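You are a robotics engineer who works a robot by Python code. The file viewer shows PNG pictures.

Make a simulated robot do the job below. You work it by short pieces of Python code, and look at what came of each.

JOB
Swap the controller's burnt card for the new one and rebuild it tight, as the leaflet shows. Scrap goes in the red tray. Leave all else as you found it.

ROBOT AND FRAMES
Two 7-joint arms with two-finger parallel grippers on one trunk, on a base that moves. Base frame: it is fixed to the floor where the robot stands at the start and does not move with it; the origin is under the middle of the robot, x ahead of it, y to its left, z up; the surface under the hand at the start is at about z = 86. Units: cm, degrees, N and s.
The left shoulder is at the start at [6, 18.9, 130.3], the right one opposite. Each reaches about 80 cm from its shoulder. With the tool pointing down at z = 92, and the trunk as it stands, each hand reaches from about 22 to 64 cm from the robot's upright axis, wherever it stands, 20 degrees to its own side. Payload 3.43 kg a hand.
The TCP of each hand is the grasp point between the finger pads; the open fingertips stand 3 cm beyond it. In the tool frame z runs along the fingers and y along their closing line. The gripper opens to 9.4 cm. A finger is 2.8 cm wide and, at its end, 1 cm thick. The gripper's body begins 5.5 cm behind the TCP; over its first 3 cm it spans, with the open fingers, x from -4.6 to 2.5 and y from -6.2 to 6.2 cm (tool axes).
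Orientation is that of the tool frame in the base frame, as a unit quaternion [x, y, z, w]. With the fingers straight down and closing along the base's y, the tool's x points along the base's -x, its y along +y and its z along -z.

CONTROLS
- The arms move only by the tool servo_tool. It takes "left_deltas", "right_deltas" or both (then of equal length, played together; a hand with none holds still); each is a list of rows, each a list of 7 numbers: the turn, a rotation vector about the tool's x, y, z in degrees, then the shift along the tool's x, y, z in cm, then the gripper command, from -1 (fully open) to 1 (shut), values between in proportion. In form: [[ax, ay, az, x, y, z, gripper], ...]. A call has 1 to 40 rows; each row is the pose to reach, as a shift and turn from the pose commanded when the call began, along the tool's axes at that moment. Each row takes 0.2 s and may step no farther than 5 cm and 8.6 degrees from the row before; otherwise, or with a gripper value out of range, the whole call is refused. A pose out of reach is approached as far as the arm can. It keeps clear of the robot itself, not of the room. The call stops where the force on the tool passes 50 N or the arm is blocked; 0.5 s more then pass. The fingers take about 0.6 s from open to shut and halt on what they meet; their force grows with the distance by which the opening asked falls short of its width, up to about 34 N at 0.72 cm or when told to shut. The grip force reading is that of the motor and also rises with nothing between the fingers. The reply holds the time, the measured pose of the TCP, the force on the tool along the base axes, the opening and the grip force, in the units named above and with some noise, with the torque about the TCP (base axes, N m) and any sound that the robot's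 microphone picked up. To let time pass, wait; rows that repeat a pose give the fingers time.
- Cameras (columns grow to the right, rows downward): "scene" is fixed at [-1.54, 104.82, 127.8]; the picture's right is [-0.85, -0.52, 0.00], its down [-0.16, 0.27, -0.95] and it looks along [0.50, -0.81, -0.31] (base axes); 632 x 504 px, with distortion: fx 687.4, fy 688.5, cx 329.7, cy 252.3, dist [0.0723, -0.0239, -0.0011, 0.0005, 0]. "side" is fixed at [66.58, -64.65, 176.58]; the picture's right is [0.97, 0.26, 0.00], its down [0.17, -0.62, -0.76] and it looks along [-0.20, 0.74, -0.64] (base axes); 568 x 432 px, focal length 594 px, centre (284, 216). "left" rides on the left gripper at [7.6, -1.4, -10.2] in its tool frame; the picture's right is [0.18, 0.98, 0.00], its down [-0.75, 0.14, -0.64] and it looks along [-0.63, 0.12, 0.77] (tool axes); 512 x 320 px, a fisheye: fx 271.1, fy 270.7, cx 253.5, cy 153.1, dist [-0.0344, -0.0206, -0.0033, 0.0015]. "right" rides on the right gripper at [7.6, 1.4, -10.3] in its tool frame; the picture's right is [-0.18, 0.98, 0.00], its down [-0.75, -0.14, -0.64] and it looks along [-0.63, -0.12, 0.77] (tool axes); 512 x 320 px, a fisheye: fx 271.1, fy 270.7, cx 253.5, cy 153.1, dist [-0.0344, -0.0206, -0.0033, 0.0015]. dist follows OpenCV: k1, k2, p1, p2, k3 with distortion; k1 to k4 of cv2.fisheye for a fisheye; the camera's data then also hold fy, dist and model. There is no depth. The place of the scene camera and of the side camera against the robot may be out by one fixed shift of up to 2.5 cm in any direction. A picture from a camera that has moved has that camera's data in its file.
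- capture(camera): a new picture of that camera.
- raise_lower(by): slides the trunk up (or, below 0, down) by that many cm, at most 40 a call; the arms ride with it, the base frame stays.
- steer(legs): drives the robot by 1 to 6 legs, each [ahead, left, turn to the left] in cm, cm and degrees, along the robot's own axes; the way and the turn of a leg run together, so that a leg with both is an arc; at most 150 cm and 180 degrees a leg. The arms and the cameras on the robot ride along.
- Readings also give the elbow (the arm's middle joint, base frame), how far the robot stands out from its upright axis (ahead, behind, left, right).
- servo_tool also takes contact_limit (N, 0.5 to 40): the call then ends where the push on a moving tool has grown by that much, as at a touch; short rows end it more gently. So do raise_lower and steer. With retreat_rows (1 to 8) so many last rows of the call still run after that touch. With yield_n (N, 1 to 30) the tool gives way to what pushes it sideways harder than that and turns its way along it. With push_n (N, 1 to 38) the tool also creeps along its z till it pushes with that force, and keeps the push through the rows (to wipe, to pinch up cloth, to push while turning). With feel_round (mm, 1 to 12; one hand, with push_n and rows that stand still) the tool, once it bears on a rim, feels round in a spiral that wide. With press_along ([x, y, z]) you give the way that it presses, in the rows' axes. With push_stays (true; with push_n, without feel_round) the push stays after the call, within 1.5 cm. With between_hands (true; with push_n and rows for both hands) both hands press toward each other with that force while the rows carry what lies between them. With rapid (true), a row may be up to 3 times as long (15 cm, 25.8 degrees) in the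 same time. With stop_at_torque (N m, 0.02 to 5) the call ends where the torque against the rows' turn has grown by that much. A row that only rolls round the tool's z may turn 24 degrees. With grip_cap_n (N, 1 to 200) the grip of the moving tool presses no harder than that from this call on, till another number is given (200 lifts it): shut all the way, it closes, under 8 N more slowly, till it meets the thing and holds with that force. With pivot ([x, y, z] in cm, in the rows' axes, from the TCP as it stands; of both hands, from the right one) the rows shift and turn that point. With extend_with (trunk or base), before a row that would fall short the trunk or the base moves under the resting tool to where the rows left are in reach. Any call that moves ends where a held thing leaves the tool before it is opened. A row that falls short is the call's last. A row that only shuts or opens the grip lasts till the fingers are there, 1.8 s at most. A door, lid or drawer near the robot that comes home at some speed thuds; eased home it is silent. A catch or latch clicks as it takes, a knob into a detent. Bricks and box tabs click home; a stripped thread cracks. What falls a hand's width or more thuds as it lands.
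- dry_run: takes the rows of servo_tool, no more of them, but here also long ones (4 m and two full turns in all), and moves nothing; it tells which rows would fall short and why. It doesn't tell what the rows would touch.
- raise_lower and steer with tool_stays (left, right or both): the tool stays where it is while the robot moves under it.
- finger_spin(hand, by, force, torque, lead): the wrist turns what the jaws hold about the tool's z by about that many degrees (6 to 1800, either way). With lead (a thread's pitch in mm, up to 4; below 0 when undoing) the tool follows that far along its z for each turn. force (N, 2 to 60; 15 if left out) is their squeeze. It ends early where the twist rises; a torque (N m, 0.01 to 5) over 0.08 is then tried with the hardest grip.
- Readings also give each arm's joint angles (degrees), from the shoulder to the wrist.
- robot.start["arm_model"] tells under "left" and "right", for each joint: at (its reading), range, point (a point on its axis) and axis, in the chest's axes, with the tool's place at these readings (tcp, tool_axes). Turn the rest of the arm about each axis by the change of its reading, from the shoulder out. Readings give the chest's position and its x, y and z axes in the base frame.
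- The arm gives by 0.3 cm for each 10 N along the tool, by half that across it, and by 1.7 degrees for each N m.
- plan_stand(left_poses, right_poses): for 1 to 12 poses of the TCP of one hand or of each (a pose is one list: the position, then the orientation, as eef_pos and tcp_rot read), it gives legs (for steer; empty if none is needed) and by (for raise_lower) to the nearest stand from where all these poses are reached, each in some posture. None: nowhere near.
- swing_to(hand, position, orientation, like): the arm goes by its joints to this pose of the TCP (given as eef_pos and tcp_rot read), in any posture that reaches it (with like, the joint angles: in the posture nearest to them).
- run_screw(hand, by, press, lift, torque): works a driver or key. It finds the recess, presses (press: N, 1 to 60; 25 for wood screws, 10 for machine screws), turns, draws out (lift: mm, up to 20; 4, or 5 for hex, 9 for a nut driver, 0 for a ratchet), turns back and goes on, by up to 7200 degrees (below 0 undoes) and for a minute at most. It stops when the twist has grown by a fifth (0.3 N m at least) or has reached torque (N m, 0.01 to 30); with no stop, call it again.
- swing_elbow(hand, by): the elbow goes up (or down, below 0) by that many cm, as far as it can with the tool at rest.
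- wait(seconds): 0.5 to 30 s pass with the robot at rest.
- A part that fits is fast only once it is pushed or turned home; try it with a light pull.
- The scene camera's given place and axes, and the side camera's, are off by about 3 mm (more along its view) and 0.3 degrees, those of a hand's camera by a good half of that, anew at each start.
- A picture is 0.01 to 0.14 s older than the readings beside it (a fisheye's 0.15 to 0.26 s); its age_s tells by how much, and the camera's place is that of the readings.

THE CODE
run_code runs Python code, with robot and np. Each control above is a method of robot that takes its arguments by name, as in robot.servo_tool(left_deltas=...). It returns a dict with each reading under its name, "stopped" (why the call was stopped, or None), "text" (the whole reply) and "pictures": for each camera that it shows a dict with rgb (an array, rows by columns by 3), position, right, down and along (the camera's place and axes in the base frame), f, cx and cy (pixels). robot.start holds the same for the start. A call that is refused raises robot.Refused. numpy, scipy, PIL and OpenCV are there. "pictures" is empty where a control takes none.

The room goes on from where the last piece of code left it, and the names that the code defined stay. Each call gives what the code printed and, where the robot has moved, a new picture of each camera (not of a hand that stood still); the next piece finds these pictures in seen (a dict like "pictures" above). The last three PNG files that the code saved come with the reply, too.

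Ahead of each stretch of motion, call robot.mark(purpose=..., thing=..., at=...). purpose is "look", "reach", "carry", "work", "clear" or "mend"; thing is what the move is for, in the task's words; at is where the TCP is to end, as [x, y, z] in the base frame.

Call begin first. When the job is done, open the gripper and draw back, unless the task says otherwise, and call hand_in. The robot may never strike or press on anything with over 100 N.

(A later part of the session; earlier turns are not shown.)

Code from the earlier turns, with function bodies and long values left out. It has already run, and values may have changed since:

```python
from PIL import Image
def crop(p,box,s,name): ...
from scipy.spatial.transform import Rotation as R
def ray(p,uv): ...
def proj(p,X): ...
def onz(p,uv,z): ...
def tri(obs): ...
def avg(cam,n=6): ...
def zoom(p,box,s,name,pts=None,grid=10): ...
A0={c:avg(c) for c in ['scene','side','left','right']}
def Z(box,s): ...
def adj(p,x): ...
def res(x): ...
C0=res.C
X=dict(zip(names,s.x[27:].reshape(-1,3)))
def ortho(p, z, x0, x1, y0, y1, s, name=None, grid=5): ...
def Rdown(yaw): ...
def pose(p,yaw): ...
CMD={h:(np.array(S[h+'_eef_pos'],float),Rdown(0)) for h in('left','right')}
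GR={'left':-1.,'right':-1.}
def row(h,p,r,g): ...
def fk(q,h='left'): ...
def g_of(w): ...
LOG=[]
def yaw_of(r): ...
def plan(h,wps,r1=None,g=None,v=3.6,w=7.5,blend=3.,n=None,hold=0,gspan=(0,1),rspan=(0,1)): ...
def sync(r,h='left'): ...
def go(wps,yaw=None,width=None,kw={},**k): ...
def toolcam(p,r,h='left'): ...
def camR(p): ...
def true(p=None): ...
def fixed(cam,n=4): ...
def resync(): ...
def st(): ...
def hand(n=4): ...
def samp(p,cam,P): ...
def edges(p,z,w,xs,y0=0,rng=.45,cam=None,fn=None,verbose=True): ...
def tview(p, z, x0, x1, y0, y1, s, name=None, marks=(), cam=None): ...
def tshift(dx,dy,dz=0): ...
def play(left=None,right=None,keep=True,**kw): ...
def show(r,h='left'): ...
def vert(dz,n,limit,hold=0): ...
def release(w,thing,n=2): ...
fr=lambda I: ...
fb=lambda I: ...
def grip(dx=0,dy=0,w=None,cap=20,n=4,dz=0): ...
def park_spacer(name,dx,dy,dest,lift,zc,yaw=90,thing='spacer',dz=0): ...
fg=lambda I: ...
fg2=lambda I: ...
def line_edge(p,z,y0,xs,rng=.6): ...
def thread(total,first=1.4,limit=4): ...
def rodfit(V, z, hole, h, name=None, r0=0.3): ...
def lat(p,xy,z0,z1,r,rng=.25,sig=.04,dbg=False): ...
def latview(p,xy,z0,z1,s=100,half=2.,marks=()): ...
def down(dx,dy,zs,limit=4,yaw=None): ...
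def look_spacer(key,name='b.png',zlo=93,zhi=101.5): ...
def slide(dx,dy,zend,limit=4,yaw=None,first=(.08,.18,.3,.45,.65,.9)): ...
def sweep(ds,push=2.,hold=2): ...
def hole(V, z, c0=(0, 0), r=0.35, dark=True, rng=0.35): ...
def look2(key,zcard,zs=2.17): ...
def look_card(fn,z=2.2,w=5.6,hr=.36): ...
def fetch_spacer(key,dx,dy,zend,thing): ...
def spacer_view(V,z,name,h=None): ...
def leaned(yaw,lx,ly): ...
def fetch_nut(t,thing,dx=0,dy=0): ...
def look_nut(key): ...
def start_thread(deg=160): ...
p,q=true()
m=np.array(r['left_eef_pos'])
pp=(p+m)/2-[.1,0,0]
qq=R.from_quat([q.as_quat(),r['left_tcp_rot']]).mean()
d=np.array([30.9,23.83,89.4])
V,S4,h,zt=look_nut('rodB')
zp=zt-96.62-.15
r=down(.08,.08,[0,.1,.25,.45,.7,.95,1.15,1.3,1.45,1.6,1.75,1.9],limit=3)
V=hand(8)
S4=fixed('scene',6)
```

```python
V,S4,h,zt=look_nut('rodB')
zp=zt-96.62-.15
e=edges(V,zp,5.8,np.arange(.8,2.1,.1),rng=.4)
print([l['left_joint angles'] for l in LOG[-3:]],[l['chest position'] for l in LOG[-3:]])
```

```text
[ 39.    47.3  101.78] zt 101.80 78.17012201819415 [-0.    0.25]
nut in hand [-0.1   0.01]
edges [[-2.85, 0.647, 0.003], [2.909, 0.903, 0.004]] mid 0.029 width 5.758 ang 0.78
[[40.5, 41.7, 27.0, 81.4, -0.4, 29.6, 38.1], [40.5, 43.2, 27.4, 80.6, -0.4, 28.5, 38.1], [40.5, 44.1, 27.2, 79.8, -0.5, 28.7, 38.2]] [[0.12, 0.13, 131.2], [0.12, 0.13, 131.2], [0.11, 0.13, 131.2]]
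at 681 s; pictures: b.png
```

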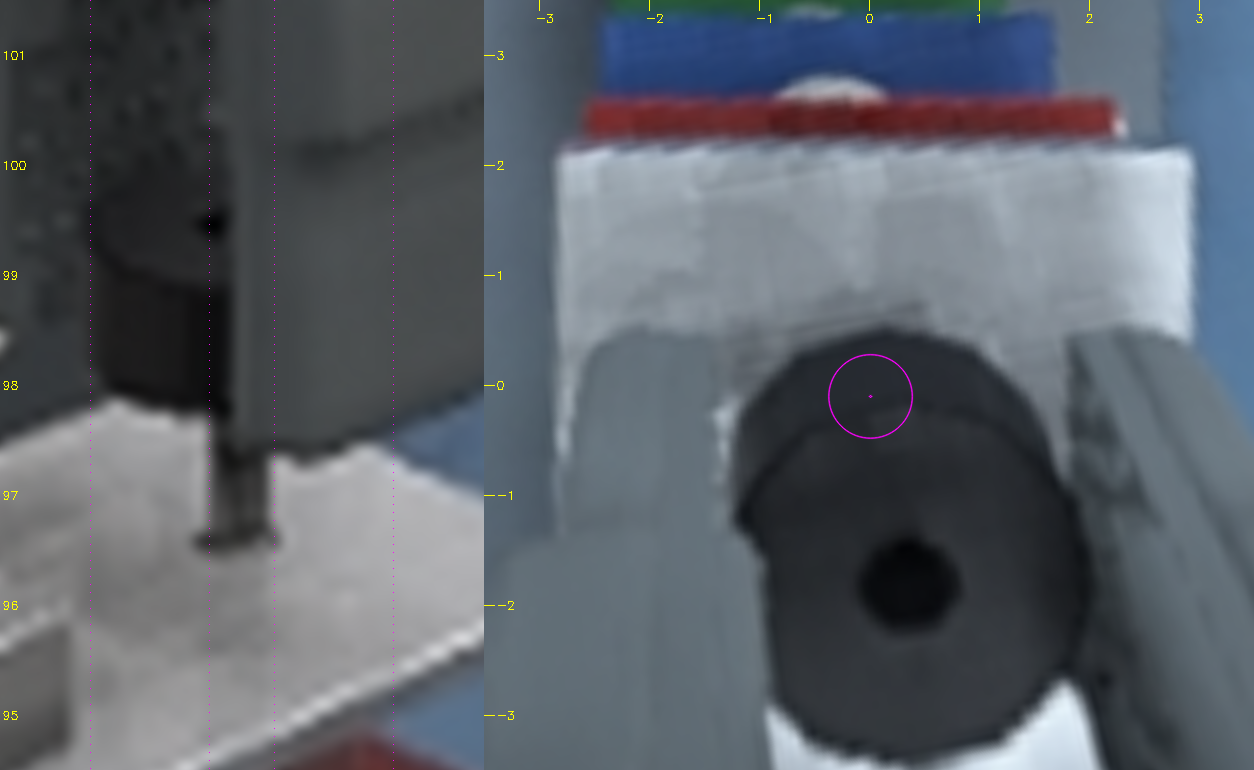

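```python
robot.mark(purpose='work',thing='second thumb nut',at=[38.95,47.27,100.8])
u=np.array([-.97,.2])
r,sank=sweep([u*k for k in(.02,.04,.06,.08,.10)],push=2)
V=hand(8); tview(V,2.23,-3,3,-3,3,120,'a.png',marks=[(*h,.38),(*h,1.4)]);
```

```text
t682.4 cmd [ 38.89  47.27 101.26] pos [ 38.91  47.22 101.28] yaw 78.2 F [-0.4, 0.2, -0.5] M [-0.01, -0.03, 0.03] w 2.7 ff 13.5 | stop: 
   sank 0.54
at 682 s; pictures: scene, left, side, a.png
```

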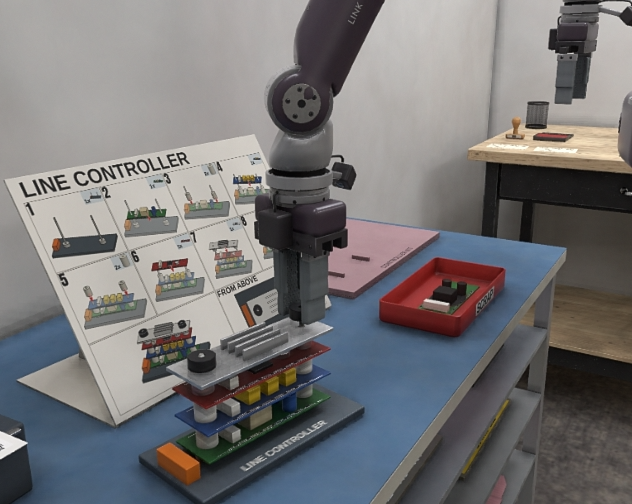

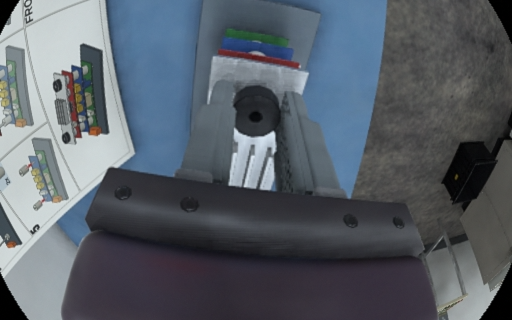

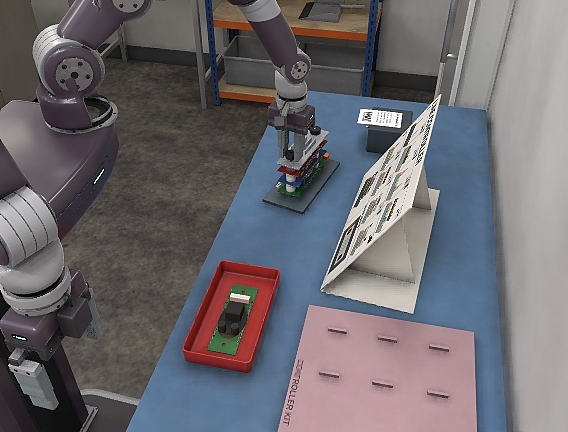

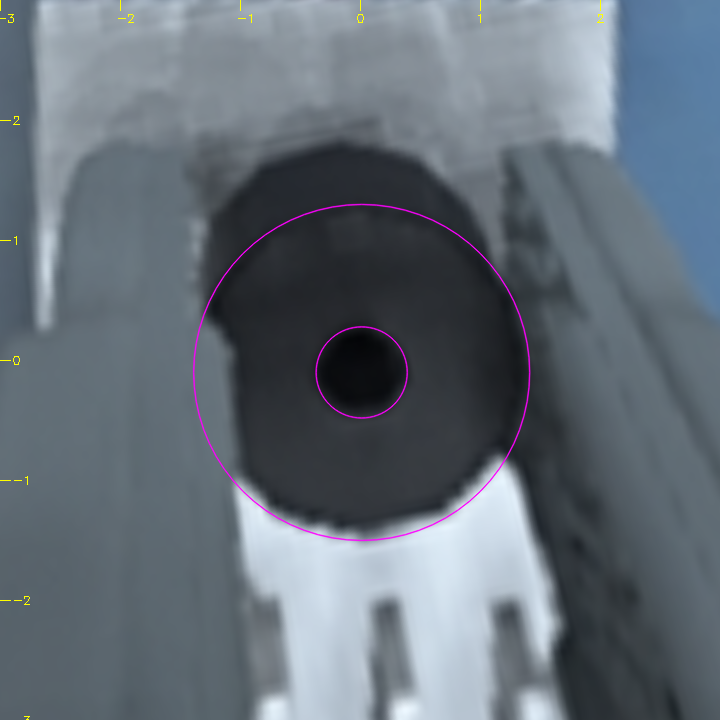

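```python
r=down(0,0,[.15,.3,.42,.55,.68,.8,.9],limit=3)
if r['stopped'] and CMD['left'][0][2]<101.0:
    r=robot.servo_tool(left_deltas=[[0,0,a,0,0,0,1.] for a in np.linspace(0,160,12)],push_n=3,pivot=[-.07,0,0]); LOG.append(r); show(r); st()
    r=robot.finger_spin(hand='left',by=1800,force=15,lead=1.0,torque=0.3); show(r); LOG.append(r)
V=hand(6); print(V['tcp'],yaw_of(V['q']),r['left_joint angles'])
tview(V,2.23,-3,3,-3,3,120,'a.png',marks=[(0,0,.38),(0,0,1.4)]);
S4=fixed('scene',6); zoom(S4,(260,280,345,350),10,'b.png')
```

```text
t683.4 cmd [ 38.89  47.27 101.23] pos [ 38.92  47.21 101.21] yaw 78.2 F [0.2, -0.1, -0.3] M [0.01, -0.03, 0.02] w 2.7 ff 13.4 | stop: stopped in row 2 (left hand): the force on the tool changed by as much as was asked; the c
[ 38.99  47.21 101.26] 78.21325351694159 [40.6, 44.8, 27.5, 79.4, -0.4, 28.1, 38.0]
at 683 s; pictures: scene, side, a.png, b.png
```

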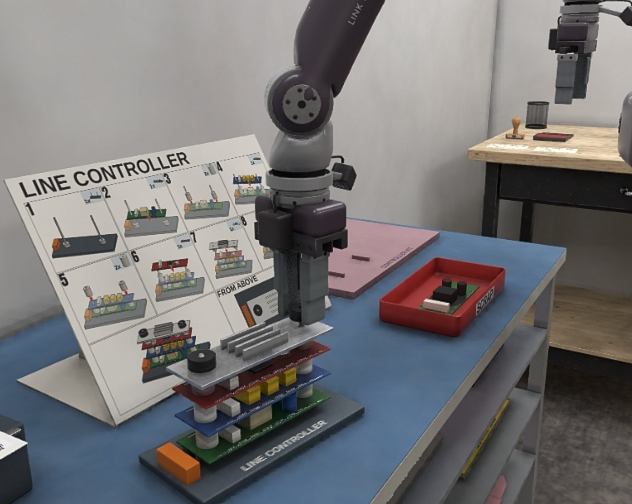

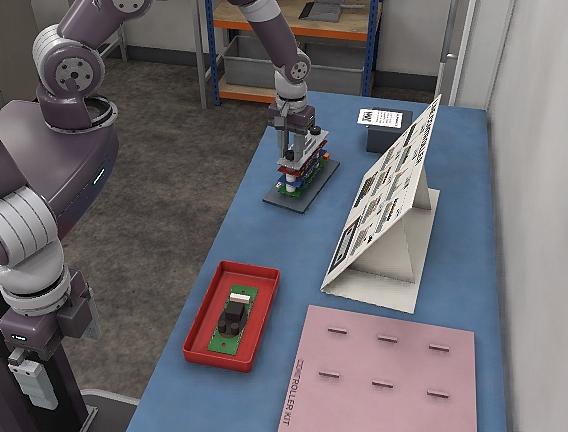

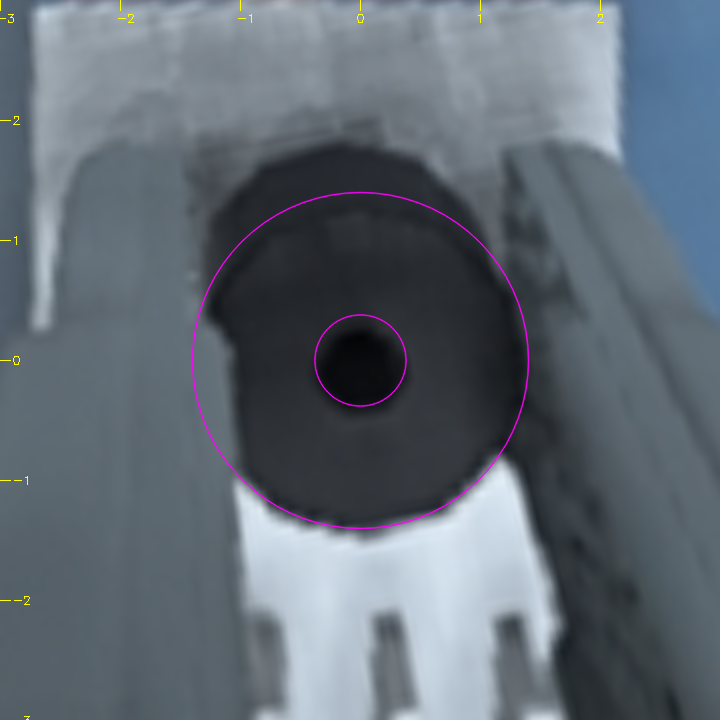

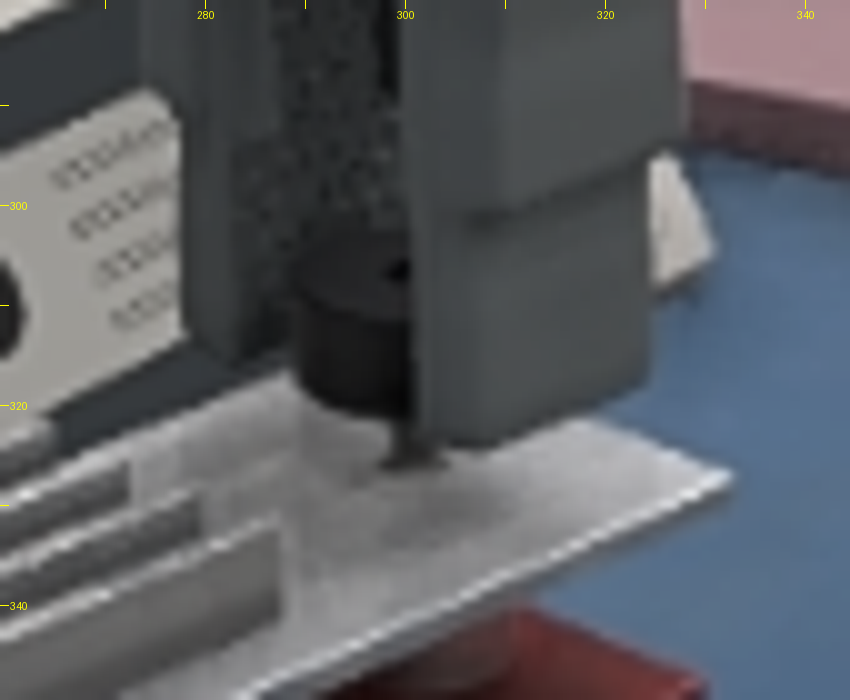

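```python
V,S4,h,zt=look_nut('rodB')
zp=zt-96.62-.15
e=edges(V,zp,5.8,np.arange(1.0,2.0,.1),rng=.4)
a=latview(A0['scene']|{k:C0['scene'][k] for k in('position','right','down','along')},X['rodB'][:2]+np.array([.826,.564])*.02,94.5,101.5,s=110,half=2.2,marks=(-1.38,-.3,.3,1.38))
Image.fromarray(a).save('c.png')
print(LOG[-1]['text'])
```

```text
[ 38.99  47.21 101.26] zt 101.23 78.21325351694159 [0.04 0.27]
nut in hand [-0.1   0.01]
edges [[-2.946, 0.611, 0.008], [2.809, 0.395, 0.005]] mid -0.068 width 5.755 ang 0.50
clock: 683.4
left_eef_pos: [38.92, 47.21, 101.21]
left_tcp_rot: [-0.631, 0.776, 0.002, 0.001]
left_ft_force: [0.2, -0.1, -0.3]
left_moment: [0.01, -0.03, 0.02]
left_grip_width: 2.7
left_finger_force: 13.4
left_joint angles: [40.6, 44.8, 27.5, 79.4, -0.4, 28.1, 38.0]
left_elbow: [26.85, 36.77, 144.07]
right_eef_pos: [29.92, -28.19, 118.23]
right_tcp_rot: [0.0, 1.0, -0.001, 0.0]
right_ft_force: [-0.4, 0.3, -0.5]
right_moment: [-0.02, -0.03, -0.01]
right_grip_width: 9.4
right_finger_force: 0.1
right_joint angles: [21.5, -3.7, 27.7, 124.8, -0.1, 31.2, -21.4]
right_elbow: [14.11, -22.08, 159.92]
left joints allow a turn about the tool's z of: [210.0, -130.0]
trunk travel left (down, up): [-88.4, 10.6]
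robot x, y, heading: [-0.18, 0.08, -0.1]
stands out: [44.4, 23.0, 52.5, 34.4]
chest position: [0.12, 0.12, 131.2]
chest axes: [[1.0, 0.0, -0.0011], [0.0, 1.0, -0.0006], [0.0011, 0.0006, 1.0]]
stopped in row 2 (left hand): the force on the tool changed by as much as was asked; the commanded pose now lies on the row's line, as far along as the tool got
at 683 s; pictures: b.png, c.png
```

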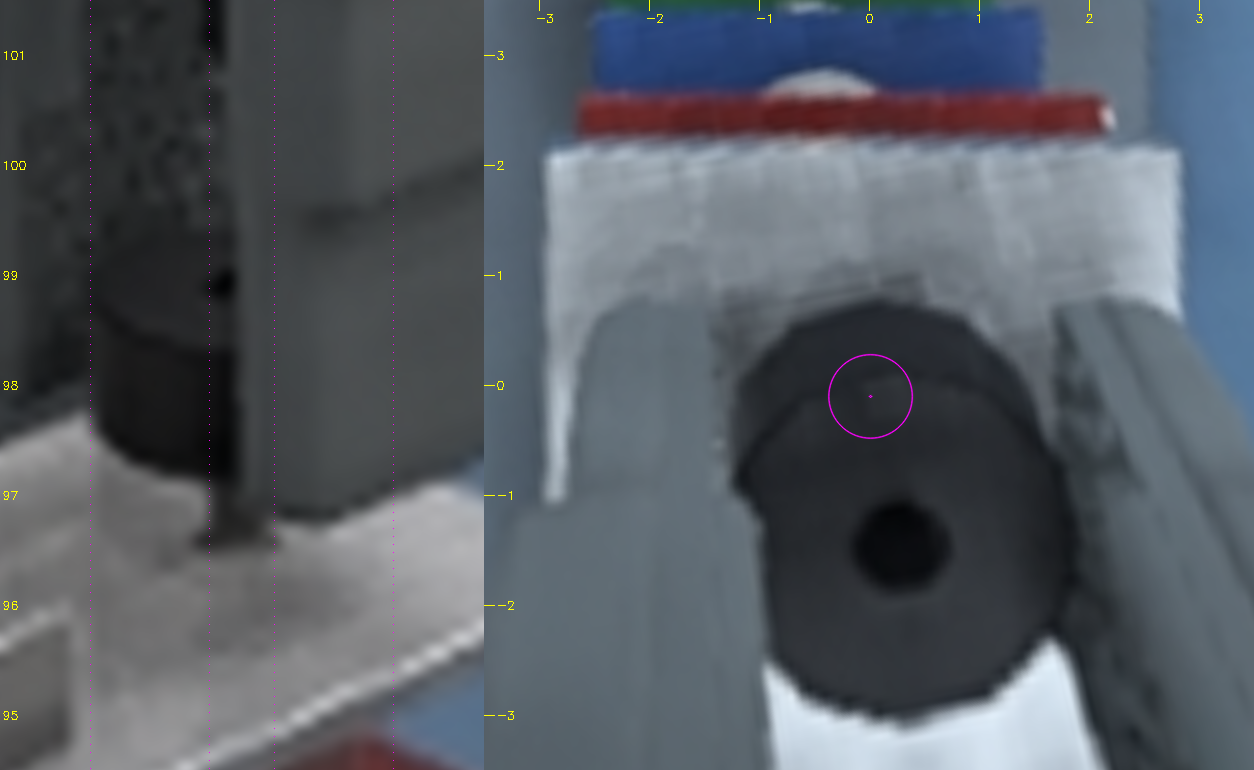

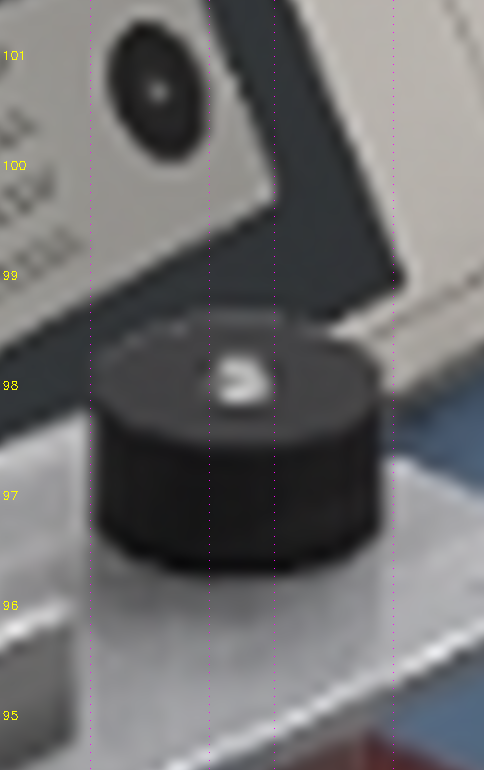

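```python
u=np.array([.97,-.2])
r,sank=sweep([u*k for k in(.015,.03,.045,.06,.075)],push=2.5,hold=3)
V,S4,h,zt=look_nut('rodB')
e=edges(V,zt-96.77,5.8,np.arange(1.1,2.0,.1),rng=.4)
tview(V,2.23,-3,3,-3,3,120,'a.png',marks=[(*h,.38),(*h,1.4)]);
```

```text
t685.2 cmd [ 38.96  47.26 100.73] pos [ 39.    47.16 100.71] yaw 78.2 F [0.8, 0.2, 2.1] M [-0.03, 0.05, -0.01] w 2.7 ff 13.7 | stop: 
   sank 0.50
[ 38.89  47.16 100.76] zt 100.73 78.29829585608876 [-0.04  0.29]
nut in hand [-0.1   0.01]
edges [[-2.86, -0.405, 0.008], [2.883, -0.529, 0.007]] mid 0.012 width 5.743 ang -0.47
at 685 s; pictures: scene, left, side, b.png, a.png
```

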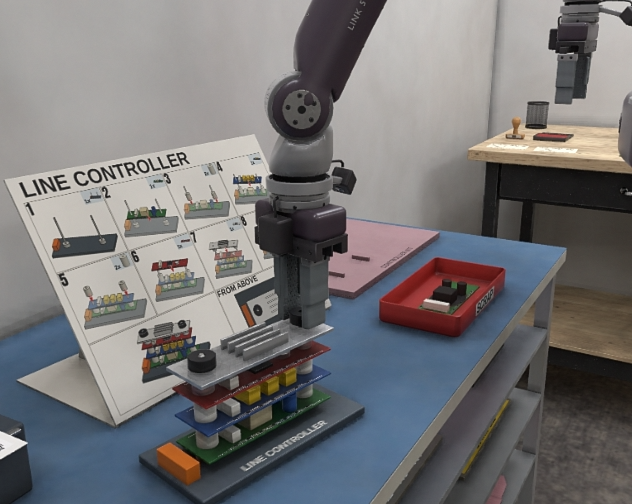

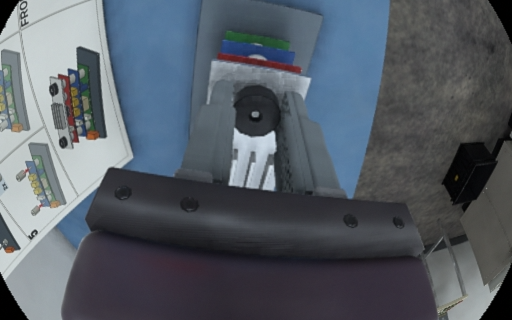

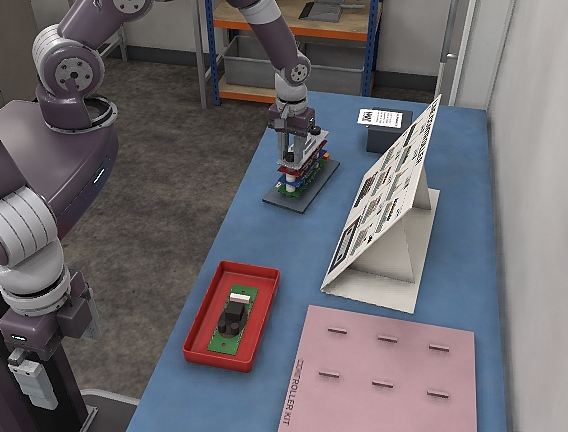

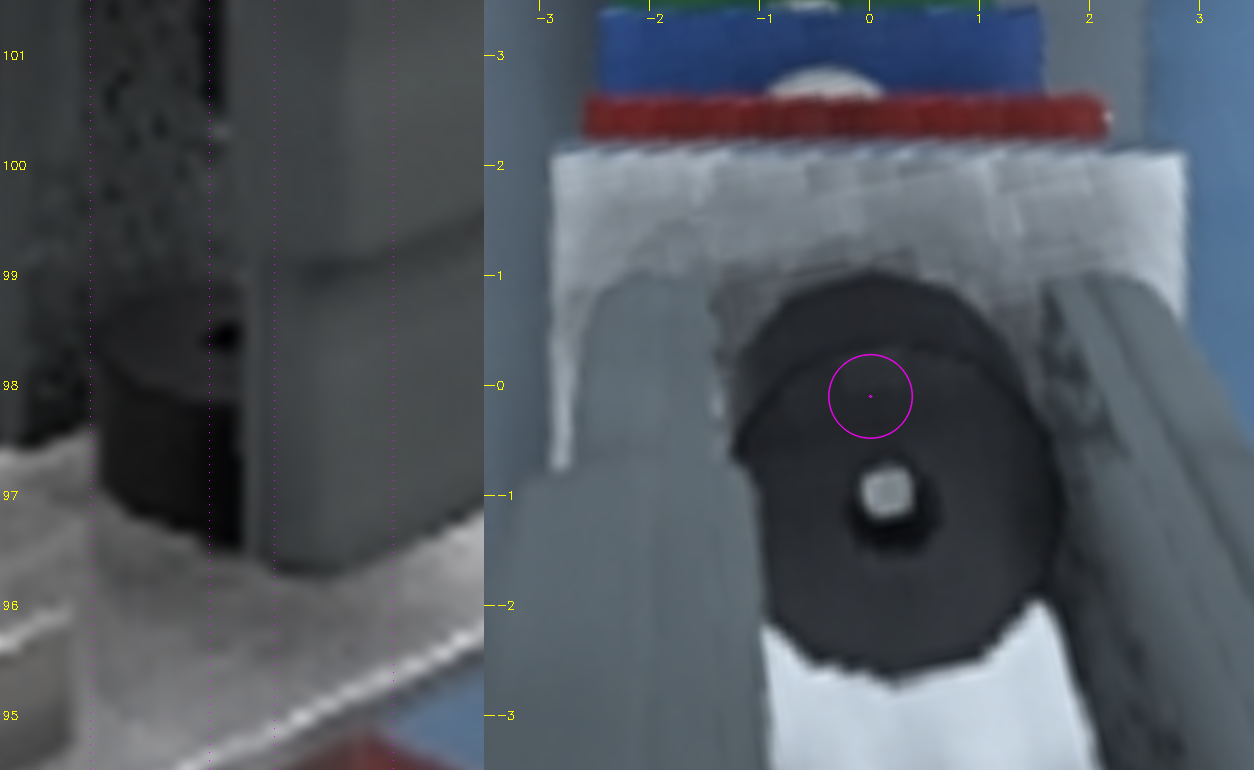

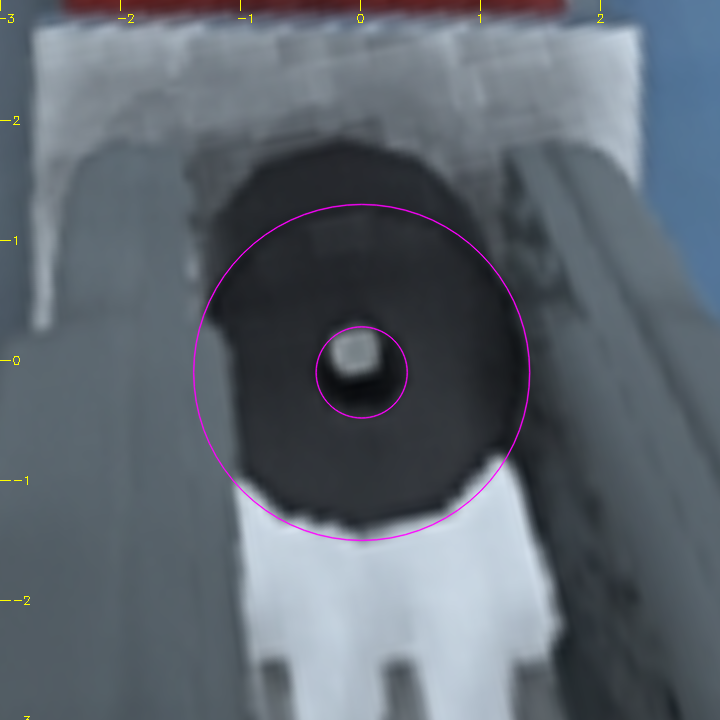

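```python
robot.mark(purpose='work', thing='second thumb nut', at=[38.97,47.25,100.0])
r=robot.servo_tool(left_deltas=[[0,0,a,0,0,0,1.] for a in np.linspace(0,160,12)],push_n=3,pivot=[-.07,0,0])
print(r['text'])
```

```text
clock: 688.1
left_eef_pos: [39.0, 47.16, 100.67]
left_tcp_rot: [0.658, 0.753, -0.001, 0.002]
left_ft_force: [-0.3, -5.8, 1.9]
left_moment: [-0.05, -0.08, 0.05]
left_grip_width: 2.7
left_finger_force: 14.0
left_joint angles: [40.8, 45.8, 27.8, 78.2, 0.6, 28.4, -123.5]
left_elbow: [26.92, 36.89, 143.74]
right_eef_pos: [29.85, -28.38, 118.29]
right_tcp_rot: [0.0, 1.0, 0.0, 0.0]
right_ft_force: [0.6, 0.0, 0.1]
right_moment: [0.01, 0.01, 0.0]
right_grip_width: 9.4
right_finger_force: 0.0
right_joint angles: [21.5, -3.7, 27.7, 124.8, -0.1, 31.2, -21.4]
right_elbow: [14.05, -22.04, 160.16]
left joints allow a turn about the tool's z of: [50.0, -290.0]
trunk travel left (down, up): [-88.4, 10.6]
robot x, y, heading: [-0.18, 0.08, -0.1]
stands out: [44.4, 23.0, 57.4, 34.5]
chest position: [0.18, -0.07, 131.22]
chest axes: [[1.0, 0.0, -0.001], [0.0, 1.0, 0.0004], [0.001, -0.0004, 1.0]]
at 688 s; pictures: scene, left, side
```

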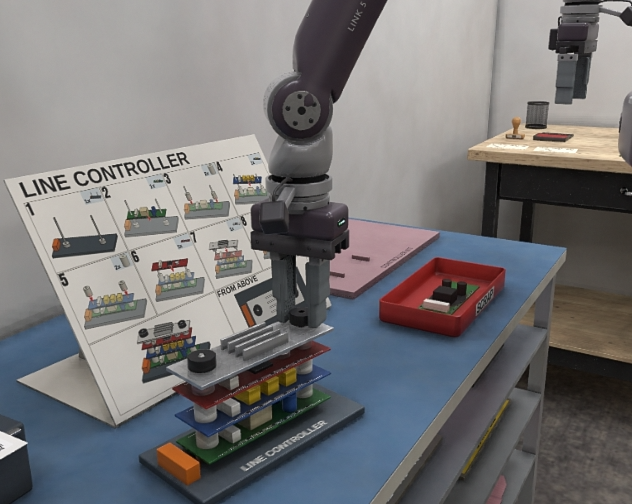

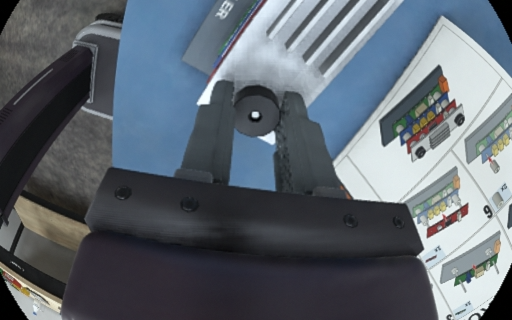

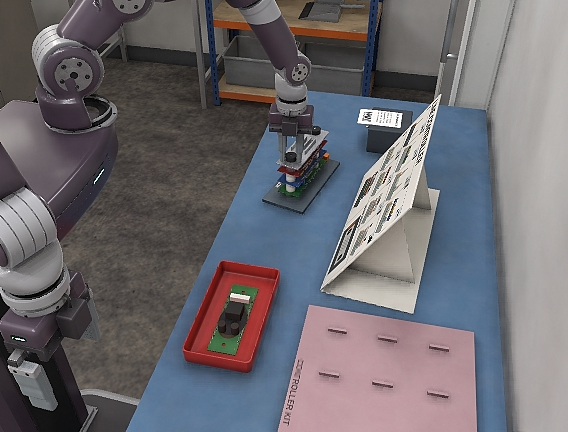

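```python
import inspect
print(CMD['left'] if isinstance(CMD,dict) else CMD)
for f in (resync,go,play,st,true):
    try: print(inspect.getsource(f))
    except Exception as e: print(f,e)
S4=fixed('scene',4)
pts=[X[k] for k in X]
print(X)
zoom(S4,(130,290,380,504),4,'b.png')
zoom(A0['scene'],(130,290,380,504),4,'a.png')
print(LOG[-3:] if len(LOG) else None)
```

```text
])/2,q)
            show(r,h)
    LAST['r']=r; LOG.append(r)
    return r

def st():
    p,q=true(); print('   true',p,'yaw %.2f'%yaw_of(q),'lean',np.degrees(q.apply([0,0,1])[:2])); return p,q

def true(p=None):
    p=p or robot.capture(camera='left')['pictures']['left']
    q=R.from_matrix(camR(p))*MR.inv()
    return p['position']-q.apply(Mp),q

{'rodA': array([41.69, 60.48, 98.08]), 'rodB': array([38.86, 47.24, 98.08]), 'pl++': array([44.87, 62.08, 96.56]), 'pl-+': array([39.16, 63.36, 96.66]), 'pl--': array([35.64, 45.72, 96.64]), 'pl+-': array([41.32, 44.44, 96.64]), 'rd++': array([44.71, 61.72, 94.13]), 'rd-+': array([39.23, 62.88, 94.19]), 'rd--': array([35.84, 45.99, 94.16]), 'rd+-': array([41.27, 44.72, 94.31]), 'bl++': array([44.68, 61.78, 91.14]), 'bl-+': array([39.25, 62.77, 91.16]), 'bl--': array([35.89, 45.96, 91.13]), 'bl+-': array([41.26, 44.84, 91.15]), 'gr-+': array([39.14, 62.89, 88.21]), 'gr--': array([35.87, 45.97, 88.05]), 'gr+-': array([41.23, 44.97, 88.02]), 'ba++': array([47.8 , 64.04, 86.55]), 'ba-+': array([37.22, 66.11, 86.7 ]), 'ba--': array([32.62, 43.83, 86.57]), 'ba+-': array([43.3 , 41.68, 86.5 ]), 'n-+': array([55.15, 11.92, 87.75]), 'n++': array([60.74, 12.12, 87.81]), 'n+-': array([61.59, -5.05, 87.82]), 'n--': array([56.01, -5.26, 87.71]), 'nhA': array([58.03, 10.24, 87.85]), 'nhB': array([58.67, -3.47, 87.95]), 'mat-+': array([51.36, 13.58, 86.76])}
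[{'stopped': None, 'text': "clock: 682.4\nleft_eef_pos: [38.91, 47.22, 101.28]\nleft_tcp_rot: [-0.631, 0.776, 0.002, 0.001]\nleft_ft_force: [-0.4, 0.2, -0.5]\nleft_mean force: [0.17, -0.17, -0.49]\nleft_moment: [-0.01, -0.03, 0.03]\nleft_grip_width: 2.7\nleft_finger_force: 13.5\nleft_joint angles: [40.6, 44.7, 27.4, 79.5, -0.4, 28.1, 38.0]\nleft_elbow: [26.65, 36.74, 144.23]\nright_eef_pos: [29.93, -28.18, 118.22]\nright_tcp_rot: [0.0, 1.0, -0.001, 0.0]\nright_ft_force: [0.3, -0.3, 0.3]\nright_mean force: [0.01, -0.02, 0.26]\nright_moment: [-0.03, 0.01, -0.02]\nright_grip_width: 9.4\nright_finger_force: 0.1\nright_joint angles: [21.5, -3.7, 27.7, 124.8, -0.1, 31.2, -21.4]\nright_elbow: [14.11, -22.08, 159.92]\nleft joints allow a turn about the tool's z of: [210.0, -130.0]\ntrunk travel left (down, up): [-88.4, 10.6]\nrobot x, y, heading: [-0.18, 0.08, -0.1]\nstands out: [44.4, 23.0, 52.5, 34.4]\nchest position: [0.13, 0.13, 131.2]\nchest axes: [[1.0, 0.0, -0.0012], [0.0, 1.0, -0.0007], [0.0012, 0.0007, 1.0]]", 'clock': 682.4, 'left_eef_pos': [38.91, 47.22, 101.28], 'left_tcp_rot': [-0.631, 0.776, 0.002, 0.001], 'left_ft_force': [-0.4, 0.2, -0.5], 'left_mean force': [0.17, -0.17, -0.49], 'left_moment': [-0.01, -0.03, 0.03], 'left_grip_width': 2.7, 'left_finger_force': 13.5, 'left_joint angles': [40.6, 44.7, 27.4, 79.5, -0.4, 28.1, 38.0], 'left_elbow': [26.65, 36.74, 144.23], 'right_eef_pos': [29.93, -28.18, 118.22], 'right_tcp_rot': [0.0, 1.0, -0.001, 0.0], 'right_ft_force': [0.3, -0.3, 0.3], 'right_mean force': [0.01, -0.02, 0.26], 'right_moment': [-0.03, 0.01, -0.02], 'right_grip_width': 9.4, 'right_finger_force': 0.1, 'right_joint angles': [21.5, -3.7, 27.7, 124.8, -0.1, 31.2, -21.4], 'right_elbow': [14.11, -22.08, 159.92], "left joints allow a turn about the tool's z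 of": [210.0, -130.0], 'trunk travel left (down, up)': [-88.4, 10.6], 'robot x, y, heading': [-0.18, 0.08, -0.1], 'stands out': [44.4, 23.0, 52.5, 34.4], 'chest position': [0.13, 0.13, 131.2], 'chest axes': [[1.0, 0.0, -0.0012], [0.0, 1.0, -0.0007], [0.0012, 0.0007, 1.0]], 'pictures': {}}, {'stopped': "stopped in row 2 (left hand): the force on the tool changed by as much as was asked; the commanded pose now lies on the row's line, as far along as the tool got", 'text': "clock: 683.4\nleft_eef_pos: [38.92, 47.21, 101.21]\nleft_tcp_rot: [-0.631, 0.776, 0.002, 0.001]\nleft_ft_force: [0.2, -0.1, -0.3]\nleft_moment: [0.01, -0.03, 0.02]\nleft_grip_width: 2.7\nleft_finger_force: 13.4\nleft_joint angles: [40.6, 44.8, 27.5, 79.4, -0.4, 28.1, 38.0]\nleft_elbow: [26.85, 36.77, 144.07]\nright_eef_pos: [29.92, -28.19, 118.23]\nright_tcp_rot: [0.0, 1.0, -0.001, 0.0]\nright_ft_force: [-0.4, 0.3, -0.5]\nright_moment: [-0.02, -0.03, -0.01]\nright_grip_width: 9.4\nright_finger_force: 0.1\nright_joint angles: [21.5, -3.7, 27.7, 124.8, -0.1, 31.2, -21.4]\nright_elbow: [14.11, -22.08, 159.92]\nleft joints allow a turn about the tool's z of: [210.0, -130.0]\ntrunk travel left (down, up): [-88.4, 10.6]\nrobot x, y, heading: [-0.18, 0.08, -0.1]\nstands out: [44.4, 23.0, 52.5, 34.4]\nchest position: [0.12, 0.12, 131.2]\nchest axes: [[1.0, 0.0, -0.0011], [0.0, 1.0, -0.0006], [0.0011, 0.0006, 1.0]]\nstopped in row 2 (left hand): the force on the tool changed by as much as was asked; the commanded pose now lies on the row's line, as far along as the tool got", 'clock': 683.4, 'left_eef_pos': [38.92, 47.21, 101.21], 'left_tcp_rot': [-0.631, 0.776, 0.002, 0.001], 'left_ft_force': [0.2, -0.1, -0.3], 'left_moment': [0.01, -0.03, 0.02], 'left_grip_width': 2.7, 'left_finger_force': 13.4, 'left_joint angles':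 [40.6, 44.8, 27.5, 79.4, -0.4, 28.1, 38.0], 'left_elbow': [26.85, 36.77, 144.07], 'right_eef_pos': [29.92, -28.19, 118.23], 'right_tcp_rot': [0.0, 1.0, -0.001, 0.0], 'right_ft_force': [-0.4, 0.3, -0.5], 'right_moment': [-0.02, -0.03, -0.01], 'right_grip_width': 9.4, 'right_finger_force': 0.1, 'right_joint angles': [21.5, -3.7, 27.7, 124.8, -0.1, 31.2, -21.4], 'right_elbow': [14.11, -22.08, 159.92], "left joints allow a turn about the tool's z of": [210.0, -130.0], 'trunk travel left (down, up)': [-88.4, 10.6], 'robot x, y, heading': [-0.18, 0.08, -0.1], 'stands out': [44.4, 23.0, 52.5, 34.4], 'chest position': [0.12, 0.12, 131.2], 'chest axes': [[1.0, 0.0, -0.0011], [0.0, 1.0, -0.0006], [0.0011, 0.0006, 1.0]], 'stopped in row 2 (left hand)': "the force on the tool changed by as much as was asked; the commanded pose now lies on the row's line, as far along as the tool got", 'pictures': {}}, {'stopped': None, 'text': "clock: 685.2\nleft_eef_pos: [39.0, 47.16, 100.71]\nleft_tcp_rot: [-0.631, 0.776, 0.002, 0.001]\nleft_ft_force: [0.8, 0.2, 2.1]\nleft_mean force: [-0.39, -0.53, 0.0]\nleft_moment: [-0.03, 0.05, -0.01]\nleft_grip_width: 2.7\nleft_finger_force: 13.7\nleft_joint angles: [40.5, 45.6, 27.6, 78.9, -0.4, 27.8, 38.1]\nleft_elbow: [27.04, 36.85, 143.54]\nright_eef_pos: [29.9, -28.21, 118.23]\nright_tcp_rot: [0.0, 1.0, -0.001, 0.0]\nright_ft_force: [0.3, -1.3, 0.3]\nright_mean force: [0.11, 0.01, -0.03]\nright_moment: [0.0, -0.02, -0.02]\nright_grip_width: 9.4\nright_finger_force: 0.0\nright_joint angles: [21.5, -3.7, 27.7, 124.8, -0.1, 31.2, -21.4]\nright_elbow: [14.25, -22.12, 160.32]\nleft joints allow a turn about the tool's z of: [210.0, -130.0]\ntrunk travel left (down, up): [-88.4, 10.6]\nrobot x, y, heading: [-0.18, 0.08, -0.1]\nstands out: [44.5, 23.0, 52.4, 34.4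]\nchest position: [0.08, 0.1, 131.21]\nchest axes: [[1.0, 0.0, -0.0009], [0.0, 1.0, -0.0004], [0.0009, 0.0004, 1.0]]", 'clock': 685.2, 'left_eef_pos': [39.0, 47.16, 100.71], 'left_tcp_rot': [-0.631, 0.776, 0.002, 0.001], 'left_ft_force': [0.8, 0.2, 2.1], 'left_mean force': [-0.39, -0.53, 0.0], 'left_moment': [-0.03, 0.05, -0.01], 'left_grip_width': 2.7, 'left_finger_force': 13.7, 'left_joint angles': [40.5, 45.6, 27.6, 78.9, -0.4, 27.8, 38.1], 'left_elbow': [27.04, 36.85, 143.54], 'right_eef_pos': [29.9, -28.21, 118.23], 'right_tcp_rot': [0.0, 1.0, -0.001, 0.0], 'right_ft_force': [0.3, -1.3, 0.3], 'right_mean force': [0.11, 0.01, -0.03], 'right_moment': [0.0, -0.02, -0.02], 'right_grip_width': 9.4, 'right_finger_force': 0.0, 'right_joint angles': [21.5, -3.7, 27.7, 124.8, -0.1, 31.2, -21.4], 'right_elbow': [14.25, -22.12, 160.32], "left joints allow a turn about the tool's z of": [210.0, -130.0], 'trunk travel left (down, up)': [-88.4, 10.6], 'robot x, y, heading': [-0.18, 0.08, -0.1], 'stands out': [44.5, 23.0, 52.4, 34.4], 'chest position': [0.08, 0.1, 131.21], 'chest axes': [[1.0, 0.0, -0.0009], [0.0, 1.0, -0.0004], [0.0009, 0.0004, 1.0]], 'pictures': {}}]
at 688 s; pictures: b.png, a.png
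```

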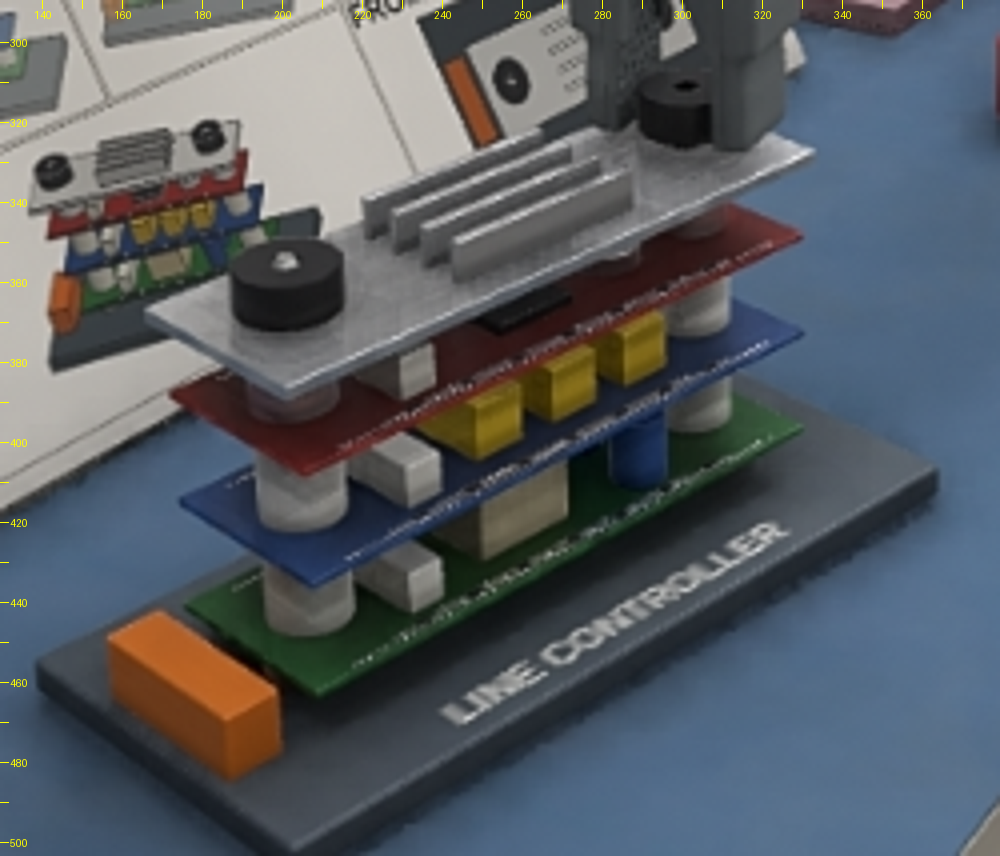

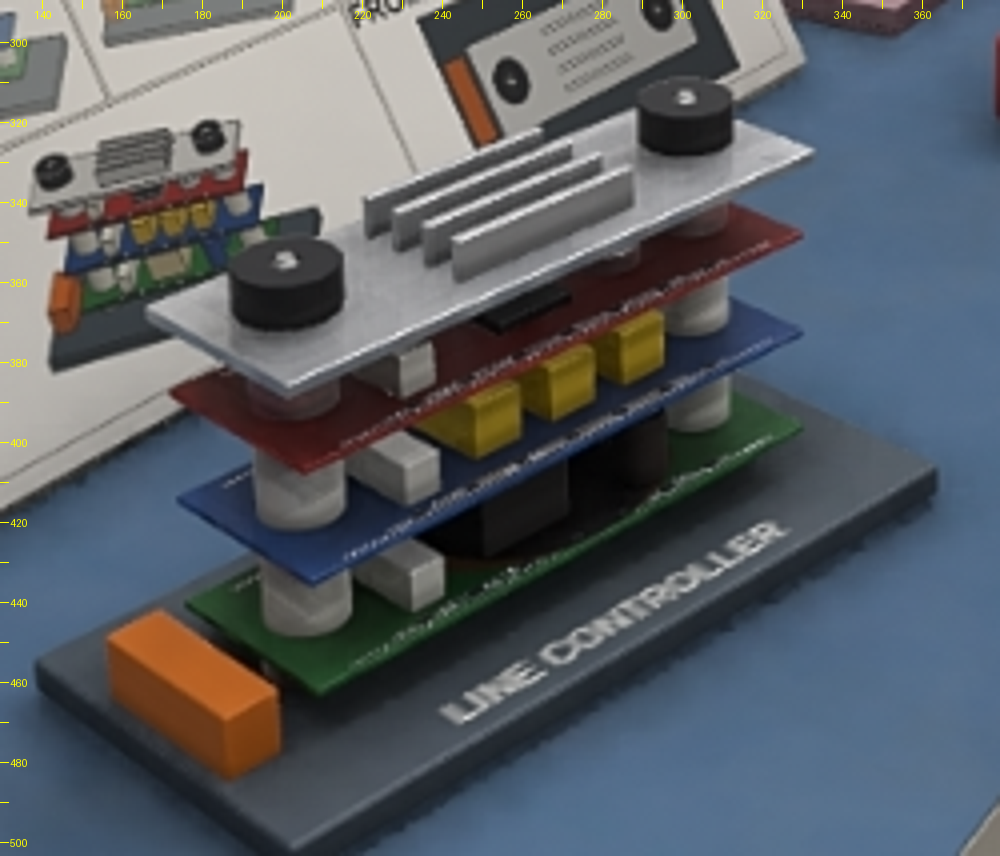

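```python
r=robot.finger_spin(hand='left',by=1800,force=15,lead=1.0,torque=0.3)
print(r['text'])
S4=fixed('scene',4)
zoom(S4,(260,280,345,350),10,'b.png')
zoom(A0['scene'],(260,280,345,350),10,'a.png')
```

```text
clock: 752.5
left_eef_pos: [38.94, 47.16, 100.3]
left_tcp_rot: [0.831, 0.556, -0.004, 0.004]
left_ft_force: [-0.3, -0.8, 1.0]
left_mean force: [-0.54, -0.3, -0.64]
left_moment: [-0.02, -0.02, 0.03]
left_grip_width: 4.21
left_finger_force: 0.1
left_joint angles: [40.8, 44.3, 32.0, 74.7, 0.8, 29.4, -153.9]
left_elbow: [26.98, 36.49, 143.33]
right_eef_pos: [30.09, -28.3, 118.24]
right_tcp_rot: [0.0, 1.0, -0.001, 0.0]
right_ft_force: [-0.9, -0.4, -0.3]
right_mean force: [0.0, 0.12, -0.14]
right_moment: [-0.01, 0.05, 0.01]
right_grip_width: 9.4
right_finger_force: 0.0
right_joint angles: [21.5, -3.7, 27.7, 124.8, -0.1, 31.2, -21.4]
right_elbow: [14.05, -22.04, 160.16]
trunk travel left (down, up): [-88.4, 10.6]
robot x, y, heading: [-0.18, 0.08, -0.1]
stands out: [44.5, 23.0, 57.5, 34.4]
chest position: [0.17, 0.03, 131.21]
chest axes: [[1.0, 0.0, -0.0012], [0.0, 1.0, -0.0007], [0.0012, 0.0007, 1.0]]
fingers rolled: 1110.0
strokes: 7
at 753 s; pictures: scene, left, side, b.png, a.png
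```

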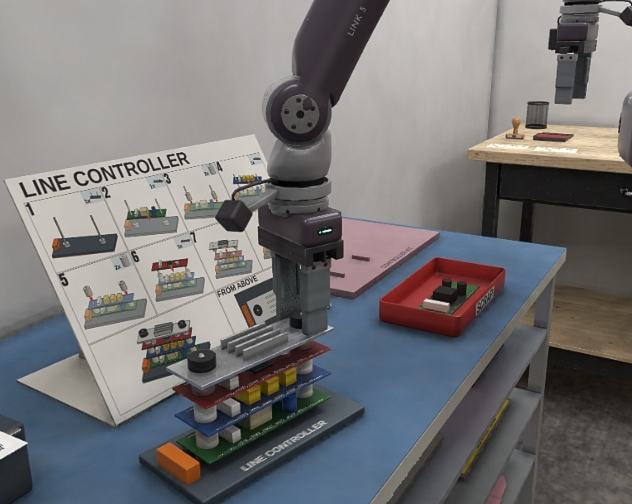

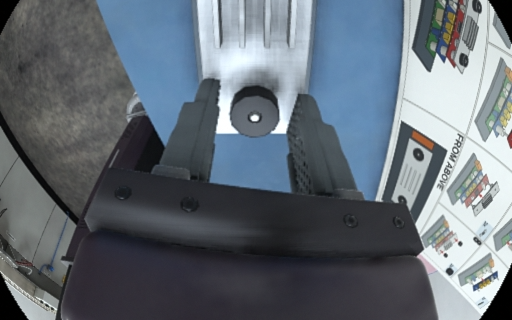

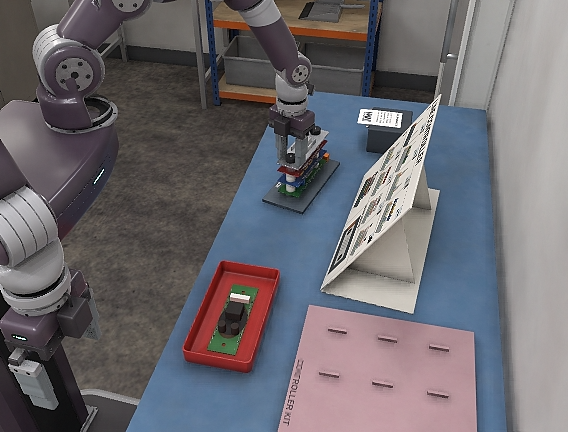

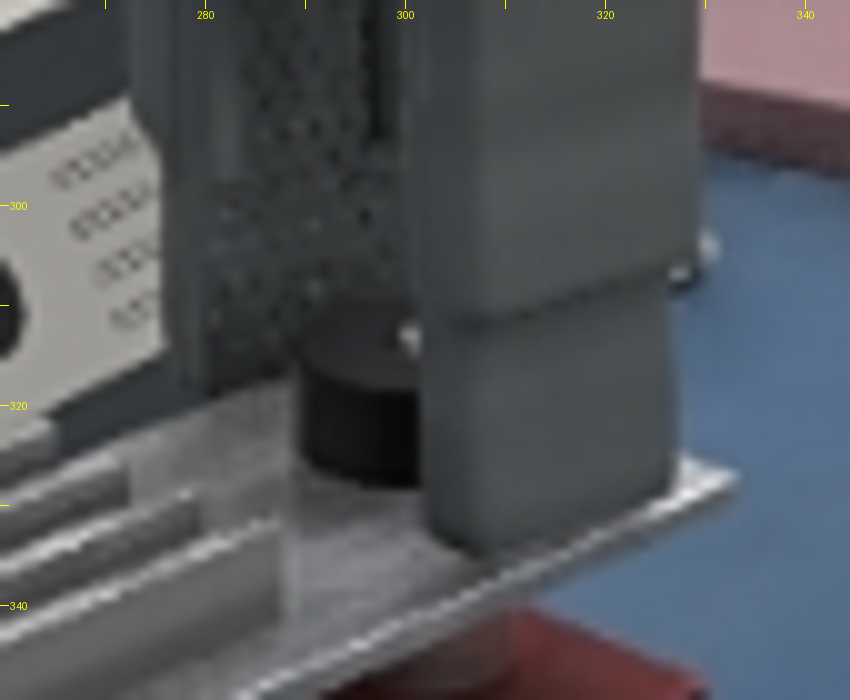

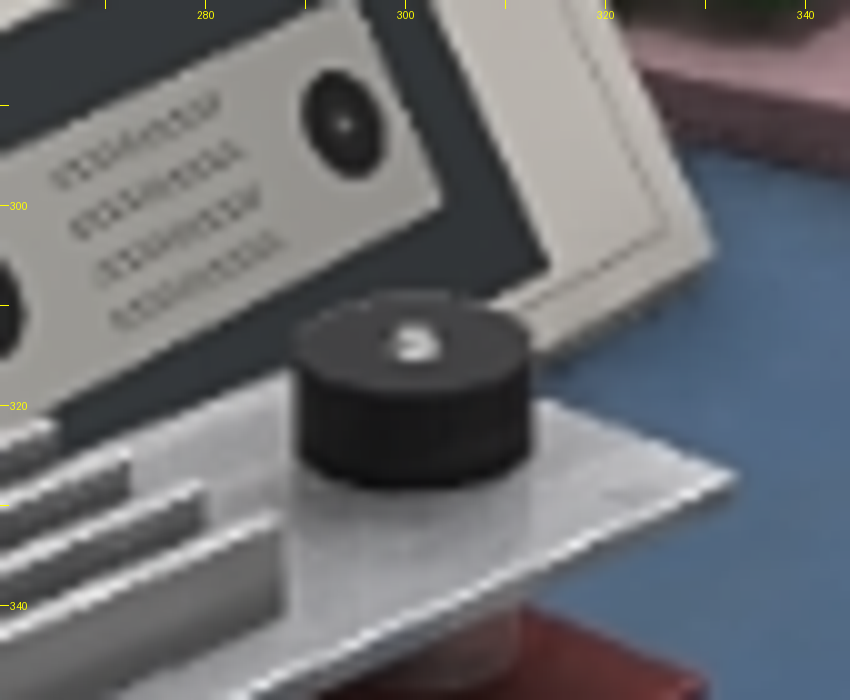

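```python
r=robot.finger_spin(hand='left',by=720,force=15,lead=1.0,torque=0.3)
print(r['text'])
S4=fixed('scene',4)
zoom(S4,(260,280,345,350),10,'b.png')
```

```text
clock: 793.7
left_eef_pos: [38.96, 47.12, 100.28]
left_tcp_rot: [-0.249, 0.969, -0.003, 0.0]
left_ft_force: [0.3, 0.1, -0.3]
left_mean force: [-0.15, 0.07, -0.02]
left_moment: [0.0, 0.01, 0.02]
left_grip_width: 4.22
left_finger_force: 0.2
left_joint angles: [40.7, 44.8, 31.2, 75.3, 0.5, 28.8, -12.4]
left_elbow: [26.77, 37.03, 142.86]
right_eef_pos: [30.09, -28.3, 118.24]
right_tcp_rot: [0.0, 1.0, -0.001, 0.0]
right_ft_force: [-0.8, -0.4, 0.1]
right_mean force: [0.02, 0.08, -0.17]
right_moment: [0.02, 0.03, 0.01]
right_grip_width: 9.4
right_finger_force: 0.1
right_joint angles: [21.5, -3.7, 27.7, 124.8, -0.1, 31.2, -21.4]
right_elbow: [14.05, -22.04, 160.16]
trunk travel left (down, up): [-88.4, 10.6]
robot x, y, heading: [-0.18, 0.08, -0.1]
stands out: [44.5, 23.0, 52.7, 34.4]
chest position: [0.16, 0.03, 131.21]
chest axes: [[1.0, 0.0, -0.0012], [0.0, 1.0, -0.0007], [0.0012, 0.0007, 1.0]]
fingers rolled: 199.0
strokes: 5
stopped: the twist at the wrist rose to the torque asked for
at 794 s; pictures: scene, left, side, b.png
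```

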